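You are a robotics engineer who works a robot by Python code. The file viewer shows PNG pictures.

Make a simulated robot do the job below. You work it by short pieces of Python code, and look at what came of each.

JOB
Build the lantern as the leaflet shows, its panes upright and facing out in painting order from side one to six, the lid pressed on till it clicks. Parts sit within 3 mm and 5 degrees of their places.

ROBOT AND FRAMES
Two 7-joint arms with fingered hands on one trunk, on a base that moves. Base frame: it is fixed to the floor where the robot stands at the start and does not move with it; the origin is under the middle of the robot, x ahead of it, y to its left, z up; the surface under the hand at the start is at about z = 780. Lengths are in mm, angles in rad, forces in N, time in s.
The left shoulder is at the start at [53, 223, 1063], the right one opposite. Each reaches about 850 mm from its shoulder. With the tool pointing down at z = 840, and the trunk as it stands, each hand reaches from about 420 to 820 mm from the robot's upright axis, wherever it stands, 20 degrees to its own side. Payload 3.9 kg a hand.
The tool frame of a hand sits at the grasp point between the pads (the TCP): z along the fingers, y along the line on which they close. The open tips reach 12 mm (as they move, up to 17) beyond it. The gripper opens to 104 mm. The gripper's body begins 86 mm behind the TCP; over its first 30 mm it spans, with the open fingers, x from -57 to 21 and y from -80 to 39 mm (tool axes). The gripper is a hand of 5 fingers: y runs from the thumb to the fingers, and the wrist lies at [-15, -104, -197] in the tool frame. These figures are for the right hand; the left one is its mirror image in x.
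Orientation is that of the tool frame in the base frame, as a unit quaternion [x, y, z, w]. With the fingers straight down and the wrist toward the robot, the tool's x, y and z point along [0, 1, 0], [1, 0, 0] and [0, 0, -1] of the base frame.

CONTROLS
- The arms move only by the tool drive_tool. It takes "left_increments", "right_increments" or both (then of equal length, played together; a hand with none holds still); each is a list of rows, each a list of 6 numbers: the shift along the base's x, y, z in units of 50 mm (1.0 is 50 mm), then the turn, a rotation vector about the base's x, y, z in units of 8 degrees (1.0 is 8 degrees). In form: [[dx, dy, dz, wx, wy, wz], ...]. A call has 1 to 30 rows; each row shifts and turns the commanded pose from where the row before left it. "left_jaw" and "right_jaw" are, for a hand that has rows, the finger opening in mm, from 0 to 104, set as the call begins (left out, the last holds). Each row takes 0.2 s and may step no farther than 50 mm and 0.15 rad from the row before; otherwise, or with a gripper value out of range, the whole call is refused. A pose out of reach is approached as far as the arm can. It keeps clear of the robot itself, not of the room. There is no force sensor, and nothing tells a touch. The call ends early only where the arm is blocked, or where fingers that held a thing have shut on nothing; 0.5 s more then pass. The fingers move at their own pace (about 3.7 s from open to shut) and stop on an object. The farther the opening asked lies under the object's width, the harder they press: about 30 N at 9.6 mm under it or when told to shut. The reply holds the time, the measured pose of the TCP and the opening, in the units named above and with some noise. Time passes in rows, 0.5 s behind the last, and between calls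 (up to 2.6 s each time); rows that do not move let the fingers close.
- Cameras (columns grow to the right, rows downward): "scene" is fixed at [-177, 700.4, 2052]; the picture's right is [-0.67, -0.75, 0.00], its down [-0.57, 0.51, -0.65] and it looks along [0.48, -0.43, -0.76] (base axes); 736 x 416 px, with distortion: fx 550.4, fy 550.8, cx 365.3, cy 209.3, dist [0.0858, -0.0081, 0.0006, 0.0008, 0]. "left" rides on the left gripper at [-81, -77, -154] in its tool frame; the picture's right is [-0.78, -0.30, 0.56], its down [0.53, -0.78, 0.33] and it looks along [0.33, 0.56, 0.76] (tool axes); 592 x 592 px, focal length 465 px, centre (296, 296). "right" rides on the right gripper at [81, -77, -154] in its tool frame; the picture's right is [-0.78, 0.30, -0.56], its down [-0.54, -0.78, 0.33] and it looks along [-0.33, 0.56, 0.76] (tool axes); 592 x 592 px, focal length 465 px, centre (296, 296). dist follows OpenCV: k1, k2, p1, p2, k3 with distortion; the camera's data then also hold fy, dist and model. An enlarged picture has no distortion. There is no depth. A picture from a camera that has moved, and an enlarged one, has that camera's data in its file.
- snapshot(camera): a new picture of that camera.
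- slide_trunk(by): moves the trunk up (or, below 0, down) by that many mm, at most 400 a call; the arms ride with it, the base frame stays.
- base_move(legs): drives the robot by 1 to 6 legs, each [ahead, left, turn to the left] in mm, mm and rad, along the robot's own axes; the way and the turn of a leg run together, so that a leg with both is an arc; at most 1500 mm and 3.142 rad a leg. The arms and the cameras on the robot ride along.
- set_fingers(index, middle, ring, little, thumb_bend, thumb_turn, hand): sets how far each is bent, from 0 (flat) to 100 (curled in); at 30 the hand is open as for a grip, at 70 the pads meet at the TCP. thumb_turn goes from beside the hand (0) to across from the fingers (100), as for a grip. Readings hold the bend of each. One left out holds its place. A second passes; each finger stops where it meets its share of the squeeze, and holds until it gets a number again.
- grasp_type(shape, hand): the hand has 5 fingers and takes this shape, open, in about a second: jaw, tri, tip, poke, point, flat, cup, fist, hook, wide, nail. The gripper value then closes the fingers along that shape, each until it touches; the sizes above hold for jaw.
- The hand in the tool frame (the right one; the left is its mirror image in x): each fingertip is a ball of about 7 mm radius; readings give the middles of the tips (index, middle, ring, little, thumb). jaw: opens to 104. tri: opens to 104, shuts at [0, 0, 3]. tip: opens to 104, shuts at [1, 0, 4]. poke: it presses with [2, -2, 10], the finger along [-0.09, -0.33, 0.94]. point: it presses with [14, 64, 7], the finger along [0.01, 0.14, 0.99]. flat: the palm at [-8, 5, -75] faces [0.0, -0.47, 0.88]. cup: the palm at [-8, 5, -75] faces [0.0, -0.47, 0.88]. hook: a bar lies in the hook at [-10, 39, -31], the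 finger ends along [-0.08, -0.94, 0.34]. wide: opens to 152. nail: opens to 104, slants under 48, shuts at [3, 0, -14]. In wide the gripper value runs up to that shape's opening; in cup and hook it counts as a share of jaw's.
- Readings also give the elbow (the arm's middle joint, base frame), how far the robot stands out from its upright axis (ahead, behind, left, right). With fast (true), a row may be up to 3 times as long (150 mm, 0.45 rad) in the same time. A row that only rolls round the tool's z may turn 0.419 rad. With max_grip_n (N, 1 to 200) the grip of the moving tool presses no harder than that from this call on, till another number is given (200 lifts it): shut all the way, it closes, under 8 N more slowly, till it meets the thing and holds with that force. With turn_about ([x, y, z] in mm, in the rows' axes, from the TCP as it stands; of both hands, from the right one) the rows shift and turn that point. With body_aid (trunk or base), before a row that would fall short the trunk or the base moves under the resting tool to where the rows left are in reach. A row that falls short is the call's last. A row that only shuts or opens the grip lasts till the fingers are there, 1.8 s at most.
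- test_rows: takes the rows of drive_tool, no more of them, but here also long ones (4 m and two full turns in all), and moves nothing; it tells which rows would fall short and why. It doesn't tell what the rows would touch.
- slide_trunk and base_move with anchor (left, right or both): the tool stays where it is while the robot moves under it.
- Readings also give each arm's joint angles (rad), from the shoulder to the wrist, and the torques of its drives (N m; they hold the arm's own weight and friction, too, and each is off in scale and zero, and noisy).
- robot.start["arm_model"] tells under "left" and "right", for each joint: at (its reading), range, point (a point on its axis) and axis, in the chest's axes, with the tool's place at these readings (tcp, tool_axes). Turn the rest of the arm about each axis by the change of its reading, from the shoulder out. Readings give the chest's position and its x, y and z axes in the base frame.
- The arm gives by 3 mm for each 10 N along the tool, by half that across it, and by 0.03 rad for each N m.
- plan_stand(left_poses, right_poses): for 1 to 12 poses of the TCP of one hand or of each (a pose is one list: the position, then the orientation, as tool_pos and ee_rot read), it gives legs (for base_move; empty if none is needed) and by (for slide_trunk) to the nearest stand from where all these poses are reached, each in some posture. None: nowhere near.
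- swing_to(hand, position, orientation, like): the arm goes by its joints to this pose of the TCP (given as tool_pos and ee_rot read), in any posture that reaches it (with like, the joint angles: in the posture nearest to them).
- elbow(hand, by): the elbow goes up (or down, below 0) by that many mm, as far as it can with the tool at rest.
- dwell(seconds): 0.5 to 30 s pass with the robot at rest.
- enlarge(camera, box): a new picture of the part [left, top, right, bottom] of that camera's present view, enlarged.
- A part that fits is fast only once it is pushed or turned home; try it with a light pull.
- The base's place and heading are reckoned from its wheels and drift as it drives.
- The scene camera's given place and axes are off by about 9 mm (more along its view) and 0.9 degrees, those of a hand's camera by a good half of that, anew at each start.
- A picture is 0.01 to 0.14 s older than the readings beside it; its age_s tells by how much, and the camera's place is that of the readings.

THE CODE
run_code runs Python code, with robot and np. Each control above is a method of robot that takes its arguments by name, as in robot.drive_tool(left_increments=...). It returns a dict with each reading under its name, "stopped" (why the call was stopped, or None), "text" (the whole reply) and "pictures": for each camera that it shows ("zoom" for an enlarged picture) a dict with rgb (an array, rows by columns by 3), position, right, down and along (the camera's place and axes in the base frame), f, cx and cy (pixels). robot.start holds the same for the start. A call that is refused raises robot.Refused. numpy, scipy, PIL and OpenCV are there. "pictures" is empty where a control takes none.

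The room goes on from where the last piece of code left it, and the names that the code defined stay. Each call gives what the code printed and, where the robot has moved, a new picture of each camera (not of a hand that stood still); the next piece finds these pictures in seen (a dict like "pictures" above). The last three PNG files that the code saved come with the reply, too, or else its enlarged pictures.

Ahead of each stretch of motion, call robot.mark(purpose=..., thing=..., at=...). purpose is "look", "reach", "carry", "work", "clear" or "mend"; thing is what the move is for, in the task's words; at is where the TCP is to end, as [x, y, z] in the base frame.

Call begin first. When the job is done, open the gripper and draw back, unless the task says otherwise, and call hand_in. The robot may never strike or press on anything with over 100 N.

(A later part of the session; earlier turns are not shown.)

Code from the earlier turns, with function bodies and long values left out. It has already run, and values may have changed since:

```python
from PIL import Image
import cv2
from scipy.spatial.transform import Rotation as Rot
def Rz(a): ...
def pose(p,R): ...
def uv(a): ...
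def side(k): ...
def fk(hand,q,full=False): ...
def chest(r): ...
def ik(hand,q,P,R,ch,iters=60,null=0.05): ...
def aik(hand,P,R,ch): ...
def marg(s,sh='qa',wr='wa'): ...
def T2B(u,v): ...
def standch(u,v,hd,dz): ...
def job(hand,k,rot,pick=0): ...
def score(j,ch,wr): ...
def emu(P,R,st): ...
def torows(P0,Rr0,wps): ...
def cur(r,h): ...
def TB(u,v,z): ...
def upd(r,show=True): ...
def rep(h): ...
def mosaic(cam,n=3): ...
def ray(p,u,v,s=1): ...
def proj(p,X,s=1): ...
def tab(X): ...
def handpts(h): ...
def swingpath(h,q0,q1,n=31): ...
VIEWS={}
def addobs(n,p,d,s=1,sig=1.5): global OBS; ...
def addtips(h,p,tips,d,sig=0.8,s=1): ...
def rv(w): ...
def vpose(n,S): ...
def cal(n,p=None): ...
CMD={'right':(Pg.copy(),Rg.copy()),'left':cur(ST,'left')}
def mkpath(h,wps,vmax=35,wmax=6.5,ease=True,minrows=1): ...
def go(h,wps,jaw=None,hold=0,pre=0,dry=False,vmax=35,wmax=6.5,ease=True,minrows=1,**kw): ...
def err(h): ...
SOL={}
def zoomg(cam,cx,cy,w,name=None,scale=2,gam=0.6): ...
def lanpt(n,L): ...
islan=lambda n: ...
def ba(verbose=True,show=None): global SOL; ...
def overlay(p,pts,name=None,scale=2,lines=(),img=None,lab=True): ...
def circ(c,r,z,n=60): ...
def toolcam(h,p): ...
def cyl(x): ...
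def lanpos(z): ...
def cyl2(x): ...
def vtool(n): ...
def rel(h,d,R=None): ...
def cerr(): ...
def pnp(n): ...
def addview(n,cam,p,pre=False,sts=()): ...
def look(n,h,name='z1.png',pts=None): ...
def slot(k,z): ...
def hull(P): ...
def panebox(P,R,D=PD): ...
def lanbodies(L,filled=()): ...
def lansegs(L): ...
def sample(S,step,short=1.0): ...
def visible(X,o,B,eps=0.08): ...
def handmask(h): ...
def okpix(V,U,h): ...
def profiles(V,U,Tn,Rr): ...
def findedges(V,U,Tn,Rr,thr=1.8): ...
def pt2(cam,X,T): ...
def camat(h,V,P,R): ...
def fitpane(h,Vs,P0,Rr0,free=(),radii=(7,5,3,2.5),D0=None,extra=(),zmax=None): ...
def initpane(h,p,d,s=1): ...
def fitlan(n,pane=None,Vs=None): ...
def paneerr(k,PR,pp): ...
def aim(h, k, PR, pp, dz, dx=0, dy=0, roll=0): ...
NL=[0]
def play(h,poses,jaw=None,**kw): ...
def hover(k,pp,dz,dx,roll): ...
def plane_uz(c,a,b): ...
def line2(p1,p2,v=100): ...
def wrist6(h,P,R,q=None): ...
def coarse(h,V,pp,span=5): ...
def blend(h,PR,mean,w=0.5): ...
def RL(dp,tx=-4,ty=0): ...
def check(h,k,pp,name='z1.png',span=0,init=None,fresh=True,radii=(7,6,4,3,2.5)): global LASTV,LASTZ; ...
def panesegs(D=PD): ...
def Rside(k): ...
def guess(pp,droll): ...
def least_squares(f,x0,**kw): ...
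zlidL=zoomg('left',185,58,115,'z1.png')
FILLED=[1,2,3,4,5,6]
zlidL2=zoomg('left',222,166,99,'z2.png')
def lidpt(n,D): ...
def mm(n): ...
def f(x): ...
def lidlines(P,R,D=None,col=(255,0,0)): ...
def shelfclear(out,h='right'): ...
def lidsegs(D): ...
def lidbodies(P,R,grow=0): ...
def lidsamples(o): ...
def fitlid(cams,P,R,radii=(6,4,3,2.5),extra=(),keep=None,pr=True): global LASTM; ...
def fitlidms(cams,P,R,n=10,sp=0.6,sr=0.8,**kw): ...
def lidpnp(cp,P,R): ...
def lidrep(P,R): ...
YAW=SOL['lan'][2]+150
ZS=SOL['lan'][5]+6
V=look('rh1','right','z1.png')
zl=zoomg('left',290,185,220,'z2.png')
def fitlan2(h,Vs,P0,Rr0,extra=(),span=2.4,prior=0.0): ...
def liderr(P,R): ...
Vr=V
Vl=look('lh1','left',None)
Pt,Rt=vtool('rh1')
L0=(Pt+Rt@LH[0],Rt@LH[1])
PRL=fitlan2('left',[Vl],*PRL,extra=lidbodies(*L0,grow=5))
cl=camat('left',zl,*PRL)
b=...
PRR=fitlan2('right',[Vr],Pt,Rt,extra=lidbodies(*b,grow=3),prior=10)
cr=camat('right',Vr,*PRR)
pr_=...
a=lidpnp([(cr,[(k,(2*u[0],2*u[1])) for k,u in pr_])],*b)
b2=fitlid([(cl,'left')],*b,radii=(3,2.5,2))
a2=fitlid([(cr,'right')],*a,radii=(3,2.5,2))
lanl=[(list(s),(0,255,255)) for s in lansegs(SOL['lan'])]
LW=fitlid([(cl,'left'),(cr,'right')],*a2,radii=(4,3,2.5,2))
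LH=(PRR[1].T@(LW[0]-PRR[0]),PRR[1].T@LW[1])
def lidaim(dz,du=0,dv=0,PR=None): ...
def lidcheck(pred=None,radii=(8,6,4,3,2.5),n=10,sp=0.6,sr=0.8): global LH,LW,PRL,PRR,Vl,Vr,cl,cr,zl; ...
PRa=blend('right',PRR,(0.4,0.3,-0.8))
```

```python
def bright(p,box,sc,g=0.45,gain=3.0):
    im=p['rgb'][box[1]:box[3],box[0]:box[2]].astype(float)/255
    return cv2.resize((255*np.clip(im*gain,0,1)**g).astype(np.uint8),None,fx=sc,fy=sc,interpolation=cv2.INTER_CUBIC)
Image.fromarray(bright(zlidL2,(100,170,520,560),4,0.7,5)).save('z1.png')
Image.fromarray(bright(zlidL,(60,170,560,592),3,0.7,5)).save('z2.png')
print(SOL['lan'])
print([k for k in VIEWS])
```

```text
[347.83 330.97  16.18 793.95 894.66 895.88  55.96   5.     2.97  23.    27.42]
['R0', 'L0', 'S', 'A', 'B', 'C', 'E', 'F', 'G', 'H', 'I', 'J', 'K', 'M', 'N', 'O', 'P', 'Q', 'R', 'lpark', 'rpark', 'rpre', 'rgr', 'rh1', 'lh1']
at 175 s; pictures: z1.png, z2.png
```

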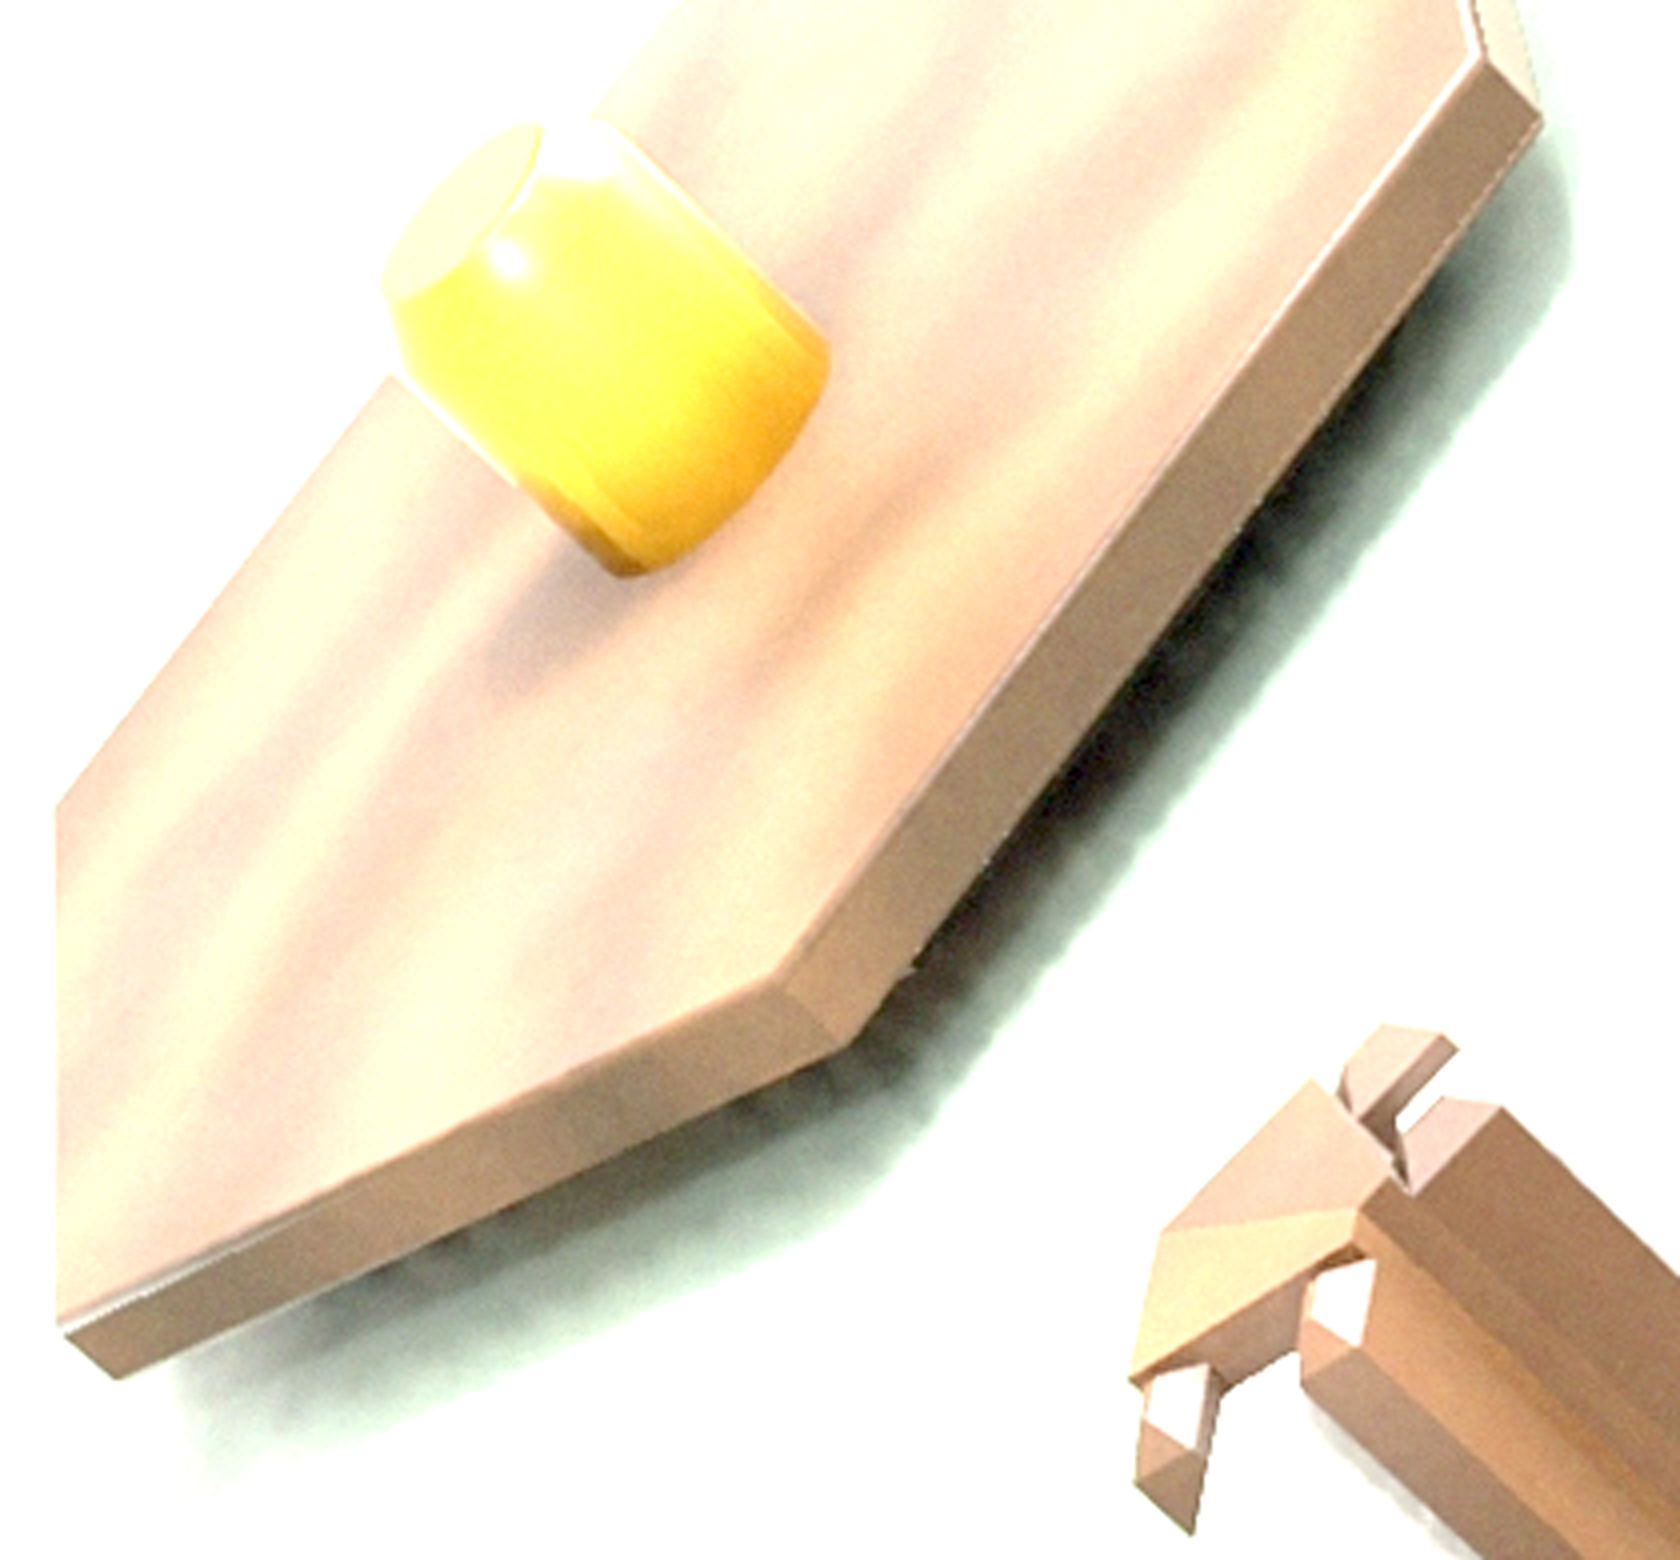

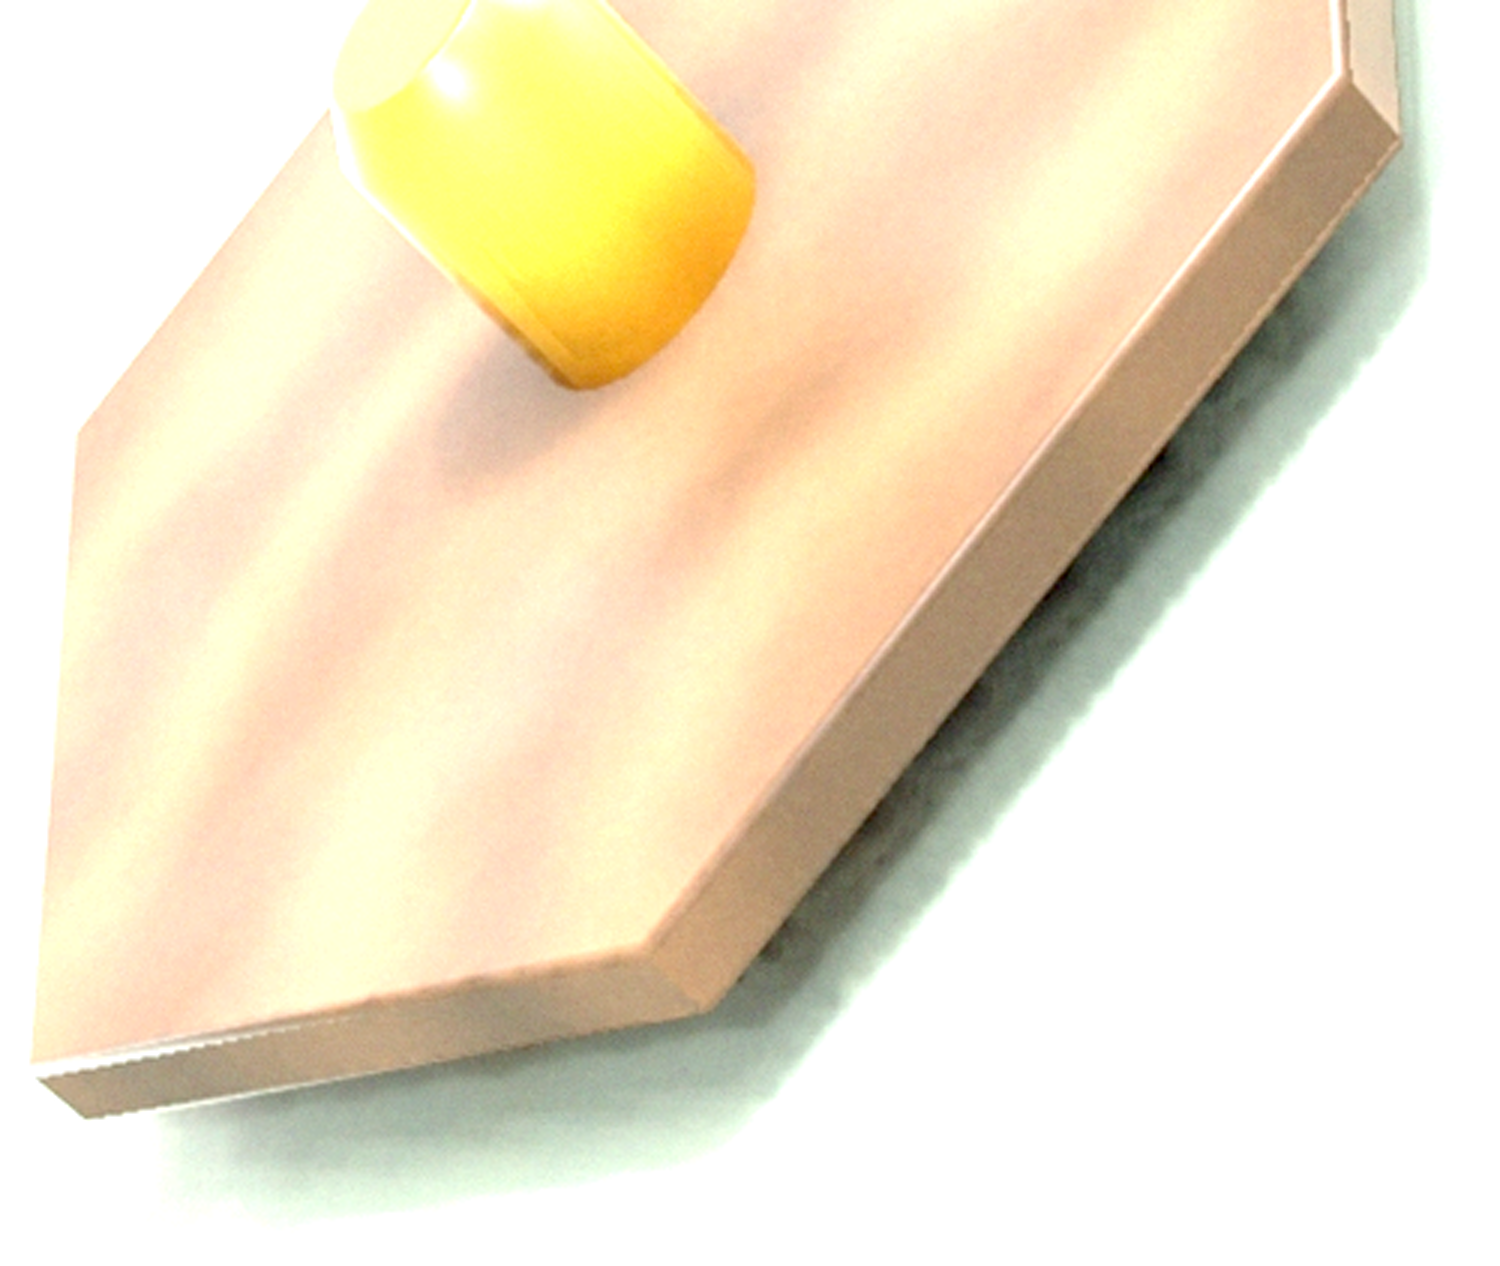

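```python
PRa=(CMD['right'][0]+TB(-0.2,0.9,-0.8),PRR[1])
ps=[lidaim(dz,PR=PRa) for dz in (0.8,-1,-2.8,-4.5,-4.5)]
robot.mark(purpose='work',thing='lid',at=[float(x) for x in ps[-1][0]])
play('right',ps)
lidcheck(pred=(lanpos(ZS+1.2),Rz(YAW)),radii=(14,10,6,4,3,2.5),n=20,sp=0.8,sr=1.0)
```

```text
right t 175.9 pos [344.  328.6 917. ] tab [422.78 218.11 917.  ] psi 79.54 z [0.017, 0.103, -0.995] gap 12.3 
  q [1.293, 0.215, -1.421, 1.724, 0.977, -0.997, 0.443] elbow [376.3, -98.3, 1072.7] 
  bend [68.0, 64.0, 100.0, 100.0, 64.0, 100.0] tips [[7.6, 10.9, 2.9], [-10.2, 15.6, 4.2], [-25.5, -4.0, -65.5], [-36.5, -4.8, -70.6], [-0.5, -12.9, 2.0]] 
  tq [14.72, -2.06, 4.17, 1.02, -0.06, -0.12, 0.12]
  meas-cmd [-0.2   0.51  5.42] rot deg [-0.13 -0.52  0.06] chest [-37.3, 66.1, 1171.1]
left lantern fit n 389 inl 0.98 med 0.09 d at lantern [-0.64 -0.69  0.42] drot [ 0.02 -0.05 -0.04]
right lantern fit n 289 inl 0.99 med 0.09 d at lantern [-0.05  0.39 -0.32] drot [0.07 0.1  0.05]
scores [225, 225, 224, 223, 222, 221, 221, 221, 221, 221, 221, 221, 221, 221, 221, 221, 221, 195, 172, 158]
lid fit n [297, 141] inl 0.71 med 0.36 d [0.   0.03 0.  ] [-0.01 -0.    0.02]
lid vs seat: du,dv,dz [ 0.21 -0.    1.72] tilt [-0.33  0.22] yaw 0.57
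in hand [-3.78  1.07 13.49] turned in hand by [ 0.13  0.21 -0.29] true-cmd [-0.07  1.17  5.34]
at 176 s; pictures: scene, z1.png, z2.png
```

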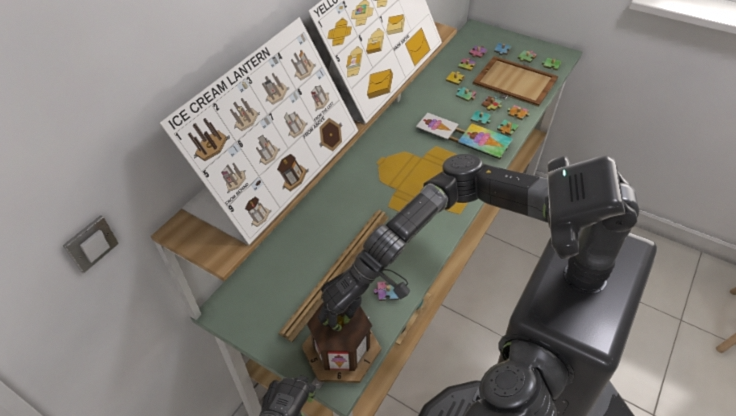

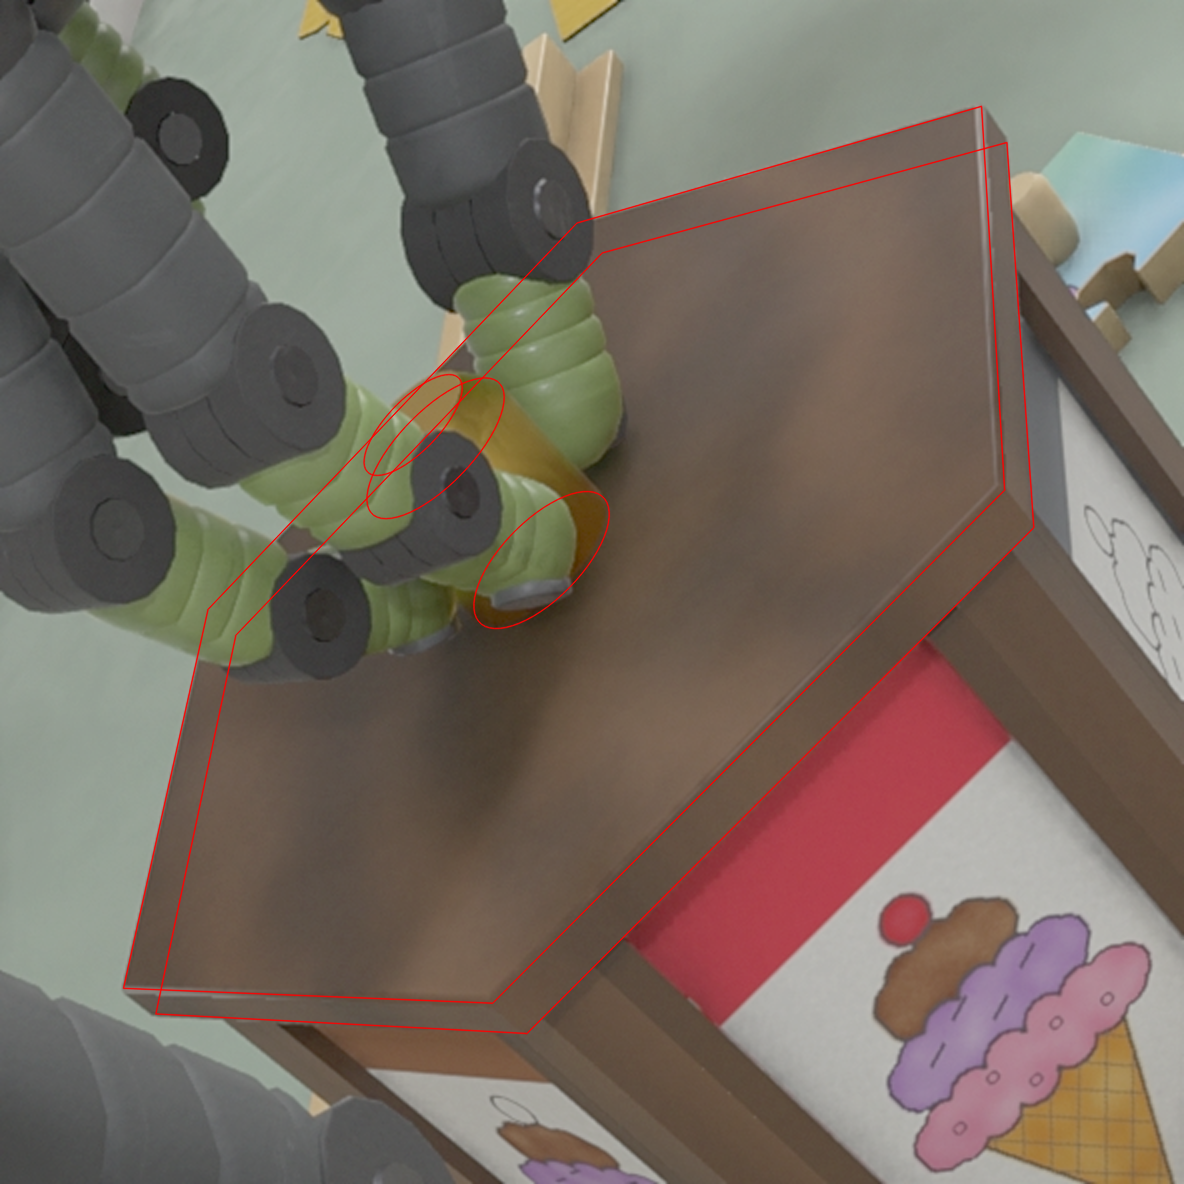

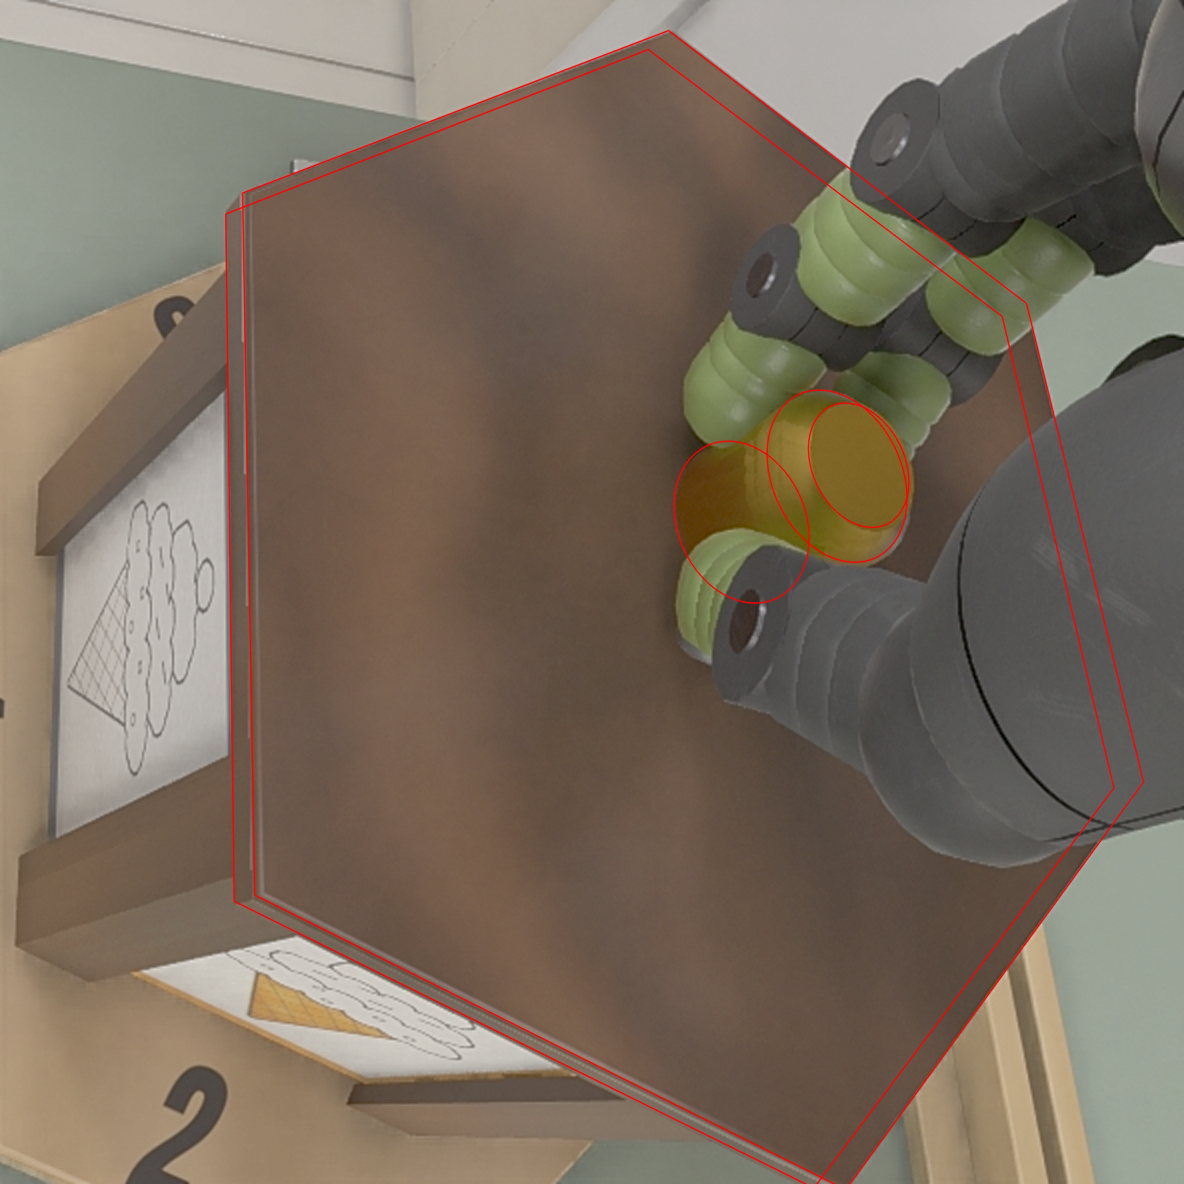

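```python
P0,R0_=CMD['right']
play('right',[(P0-[0,0,d],R0_) for d in (2,4,6,6)])
lidcheck(pred=(lanpos(ZS+0.6),Rz(YAW)),radii=(14,10,6,4,3,2.5),n=20,sp=0.8,sr=0.7)
```

```text
right t 176.8 pos [342.5 328.8 916.7] tab [421.4  218.72 916.7 ] psi 79.66 z [0.017, 0.105, -0.994] gap 12.4 
  q [1.29, 0.215, -1.421, 1.723, 0.976, -0.995, 0.442] elbow [373.2, -96.7, 1073.4] 
  bend [68.0, 64.0, 100.0, 100.0, 64.0, 100.0] tips [[7.6, 10.9, 2.9], [-10.2, 15.6, 4.2], [-25.5, -4.0, -65.5], [-36.5, -4.8, -70.6], [-0.5, -12.9, 2.0]] 
  tq [12.16, -1.34, 0.72, -0.27, 0.2, -0.79, -0.06]
  meas-cmd [-1.58  1.13 11.12] rot deg [-0.03 -0.56  0.17] chest [-38.0, 64.8, 1172.2]
left lantern fit n 380 inl 0.98 med 0.08 d at lantern [-0.6   0.02  0.18] drot [0.06 0.01 0.02]
right lantern fit n 284 inl 0.99 med 0.1 d at lantern [ 0.37 -0.24 -0.83] drot [-0.    0.14 -0.04]
scores [216, 216, 216, 216, 216, 216, 216, 216, 216, 216, 216, 216, 216, 216, 215, 215, 186, 172, 165, 164]
lid fit n [292, 141] inl 0.72 med 0.38 d [-0.    0.05  0.02] [-0.02 -0.02  0.02]
lid vs seat: du,dv,dz [-0.17  0.1   0.74] tilt [-0.25  0.24] yaw 0.55
in hand [-3.78  1.12 13.46] turned in hand by [0.11 0.08 0.05] true-cmd [-0.48  1.21 10.32]
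at 177 s; pictures: scene, z1.png, z2.png
```

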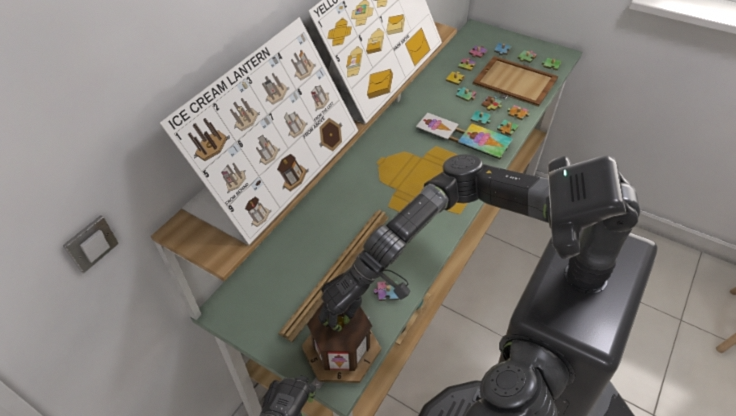

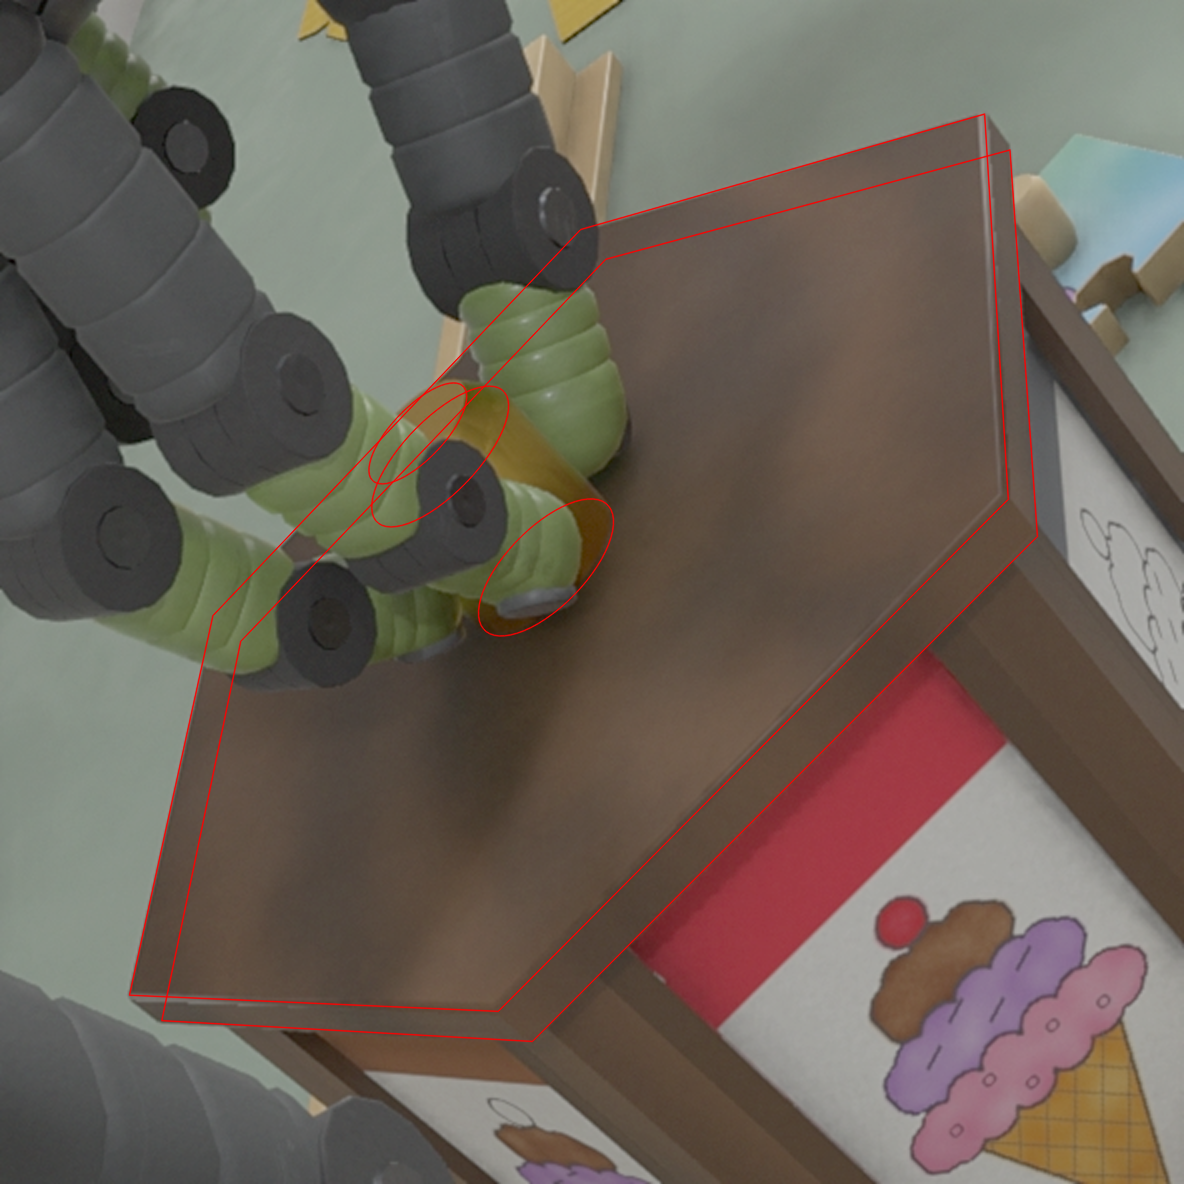

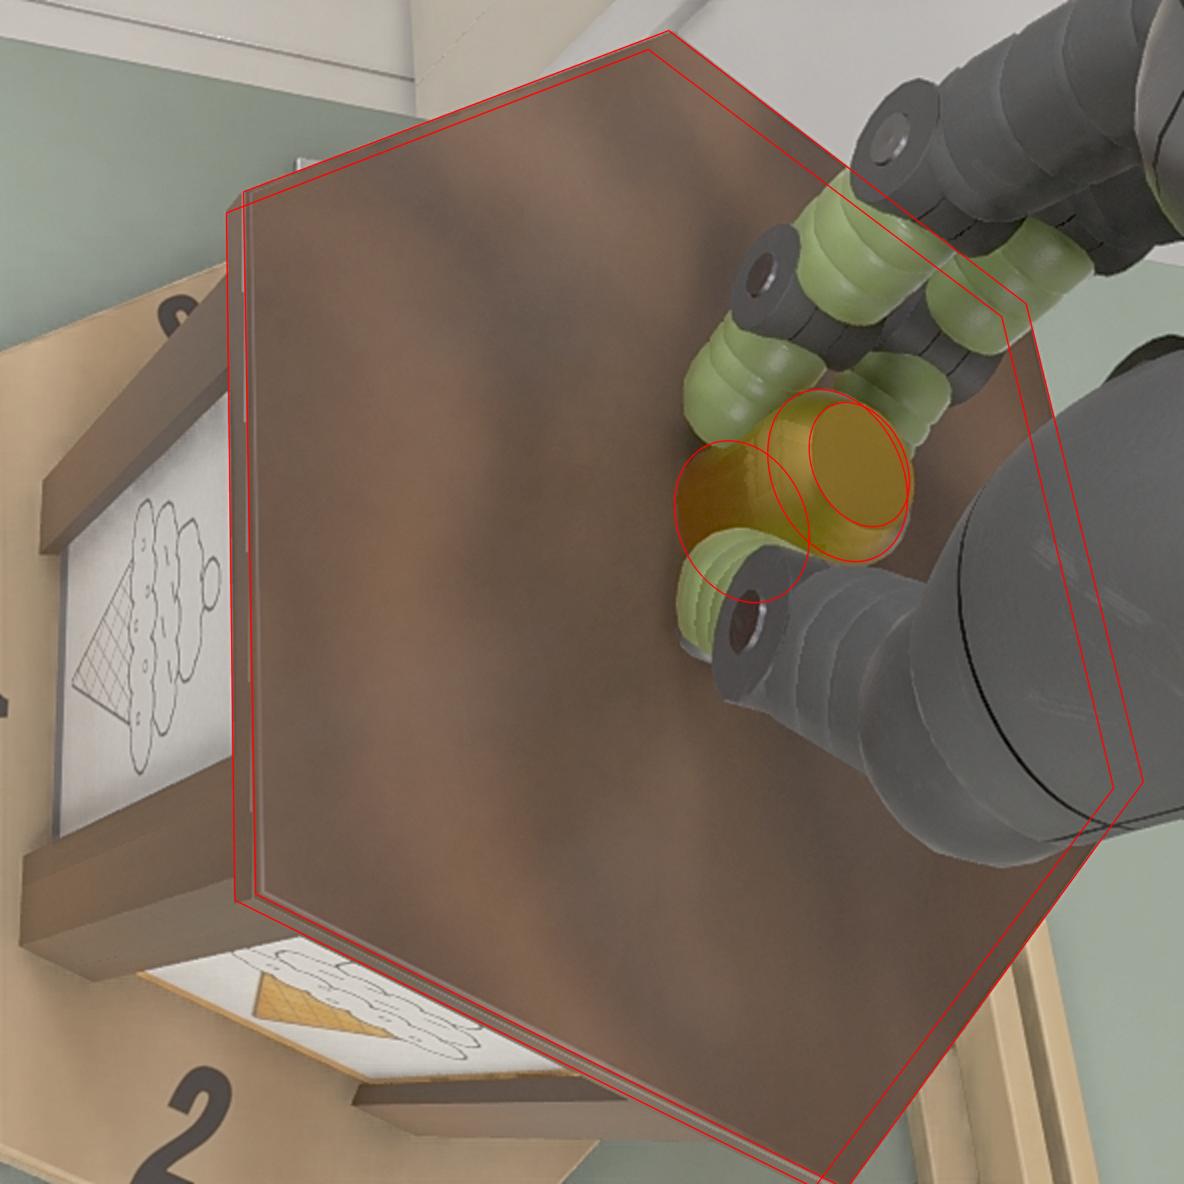

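```python
P0,R0_=CMD['right']
play('right',[(P0-[0,0,d],R0_) for d in (2.5,5,7,7)])
lidcheck(pred=(lanpos(ZS+0.0),Rz(YAW+0.3)),radii=(14,10,6,4,3,2.5),n=20,sp=0.8,sr=0.7)
```

```text
right t 177.8 pos [343.6 328.1 915.3] tab [422.26 217.74 915.3 ] psi 79.54 z [0.02, 0.107, -0.994] gap 13.2 
  q [1.288, 0.211, -1.421, 1.716, 0.972, -0.991, 0.436] elbow [374.7, -96.6, 1067.6] 
  bend [68.0, 64.0, 100.0, 100.0, 63.0, 100.0] tips [[9.4, 10.2, 2.9], [-9.1, 16.3, 3.8], [-25.5, -4.0, -65.5], [-36.5, -4.8, -70.6], [0.0, -13.0, 2.7]] 
  tq [5.64, -1.57, -5.62, -0.35, 0.8, -1.15, 0.05]
  meas-cmd [-0.72  0.14 16.72] rot deg [ 0.04 -0.71  0.04] chest [-38.5, 63.9, 1171.7]
left lantern fit n 361 inl 0.99 med 0.08 d at lantern [-1.31 -0.95  0.92] drot [-0.31  0.2  -0.03]
right lantern fit n 290 inl 1.0 med 0.1 d at lantern [0.67 0.07 0.1 ] drot [0.01 0.02 0.01]
scores [222, 222, 222, 222, 222, 222, 222, 222, 222, 222, 222, 222, 222, 222, 221, 220, 220, 192, 167, 162]
lid fit n [297, 138] inl 0.71 med 0.36 d [0.   0.05 0.01] [-0.03 -0.01  0.03]
lid vs seat: du,dv,dz [-0.2   0.1   0.72] tilt [-0.27  0.25] yaw 0.54
in hand [-2.12  1.18 12.88] turned in hand by [ 0.16  0.18 -0.01] true-cmd [ 0.91  0.47 16.69]
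at 178 s; pictures: scene, z1.png, z2.png
```

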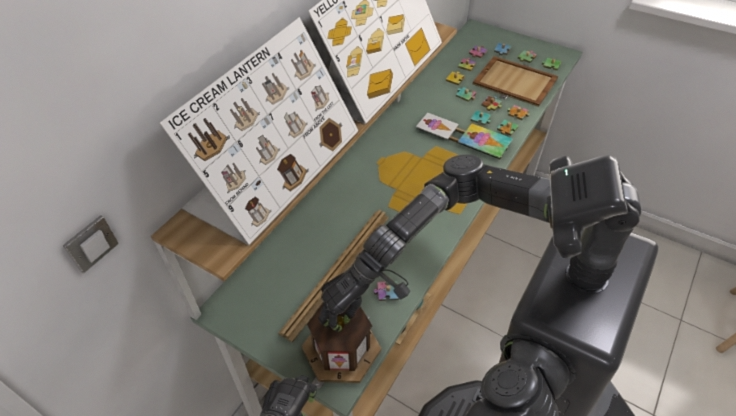

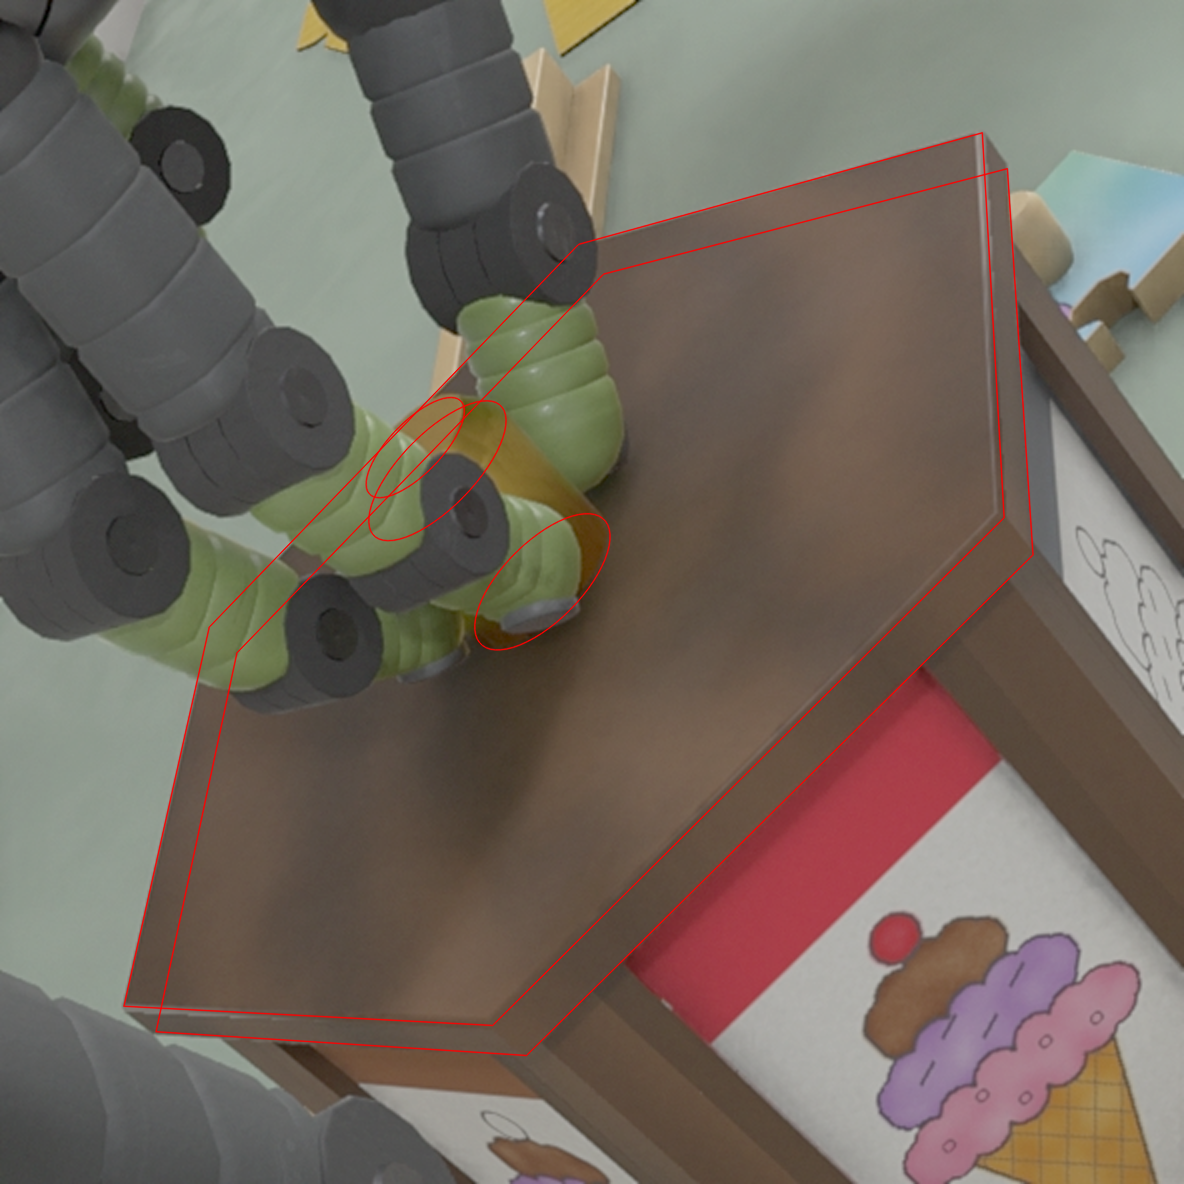

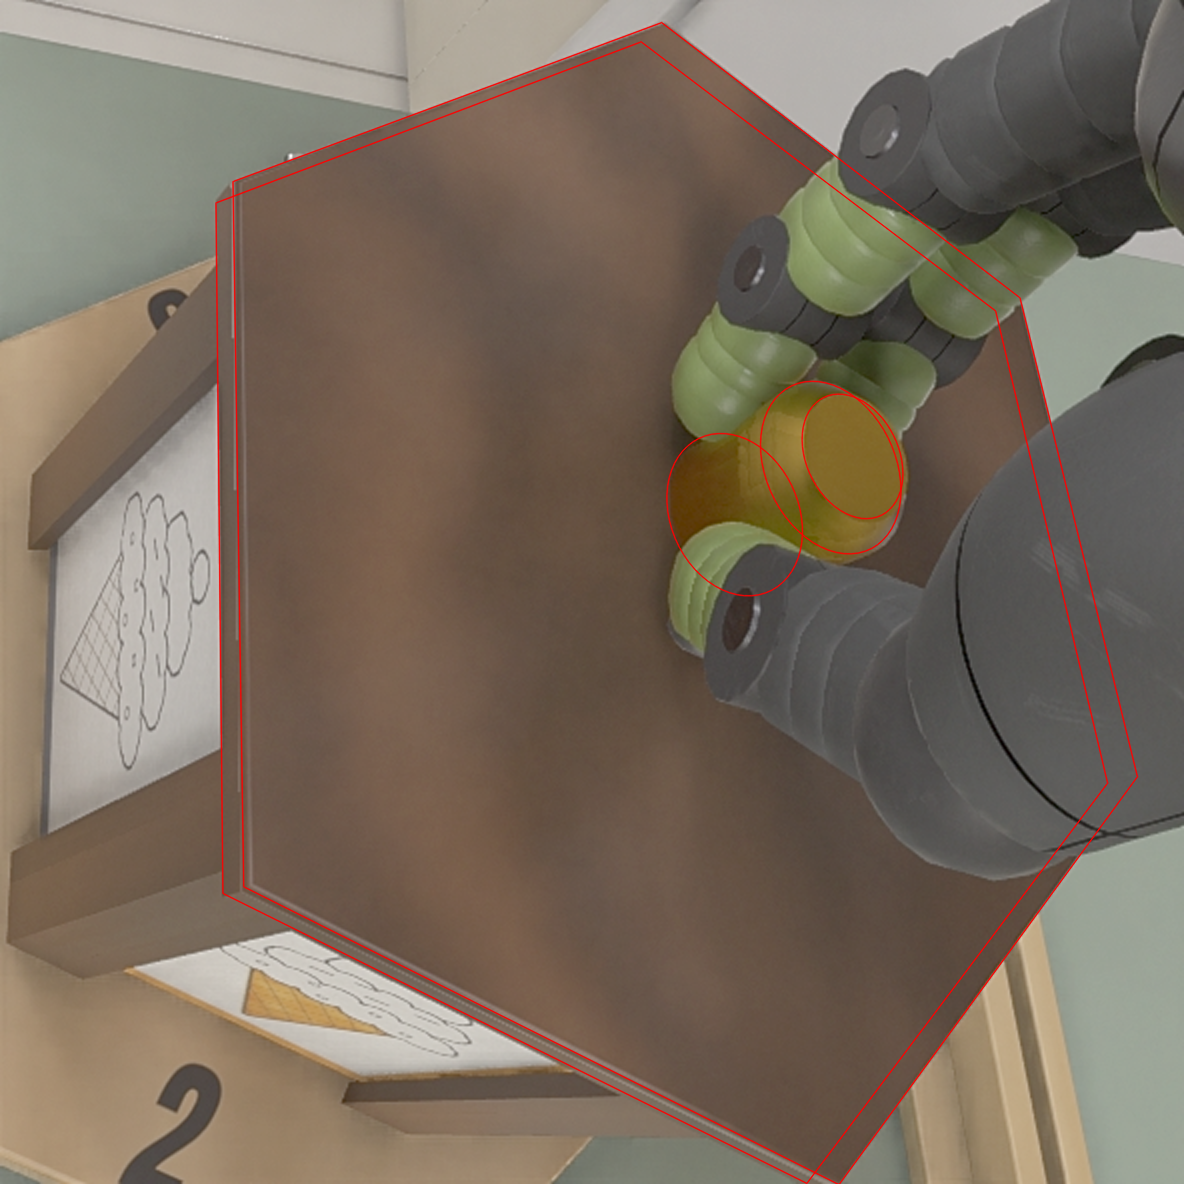

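```python
P0,R0_=CMD['right']
robot.mark(purpose='work',thing='lid',at=[float(x) for x in P0+[0,0,20.5]])
play('right',[(P0+[0,0,d],R0_) for d in (6,13,18,20.5,20.5)])
lidcheck(pred=(lanpos(ZS+1.0),Rz(YAW+0.5)),radii=(14,10,6,4,3,2.5),n=20,sp=1.0,sr=0.7)
```

```text
right t 179.0 pos [345.3 327.6 917.4] tab [423.75 216.78 917.4 ] psi 79.4 z [0.011, 0.101, -0.995] gap 13.1 
  q [1.29, 0.22, -1.414, 1.728, 0.981, -1.0, 0.442] elbow [373.5, -98.3, 1070.6] 
  bend [68.0, 64.0, 100.0, 100.0, 63.0, 100.0] tips [[9.6, 12.0, 3.0], [-8.7, 14.9, 4.5], [-25.5, -4.0, -65.5], [-36.5, -4.8, -70.6], [1.1, -12.8, 2.0]] 
  tq [20.89, -3.36, 12.11, 3.25, -0.45, 1.34, 0.18]
  meas-cmd [ 0.77 -0.81 -1.68] rot deg [-0.11 -0.15 -0.05] chest [-36.6, 67.4, 1171.9]
left lantern fit n 216 inl 0.69 med 0.26 d at lantern [-0.28 -0.95 -1.23] drot [-0.18  0.06  0.73]
right lantern fit n 290 inl 0.99 med 0.1 d at lantern [-0.02  0.67 -0.7 ] drot [ 0.01  0.08 -0.  ]
scores [145, 144, 144, 144, 144, 144, 144, 144, 144, 144, 144, 143, 140, 129, 128, 128, 115, 115, 115, 114]
lid fit n [171, 121] inl 0.77 med 0.34 d [ 0.08  0.03 -0.11] [ 0.08  0.08 -0.01]
lid vs seat: du,dv,dz [0.11 0.33 1.71] tilt [-0.36  1.32] yaw 0.49
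in hand [-2.02  1.64 12.65] turned in hand by [ 0.51 -1.05 -0.16] true-cmd [ 1.25  0.29 -3.05]
at 179 s; pictures: scene, z1.png, z2.png
```

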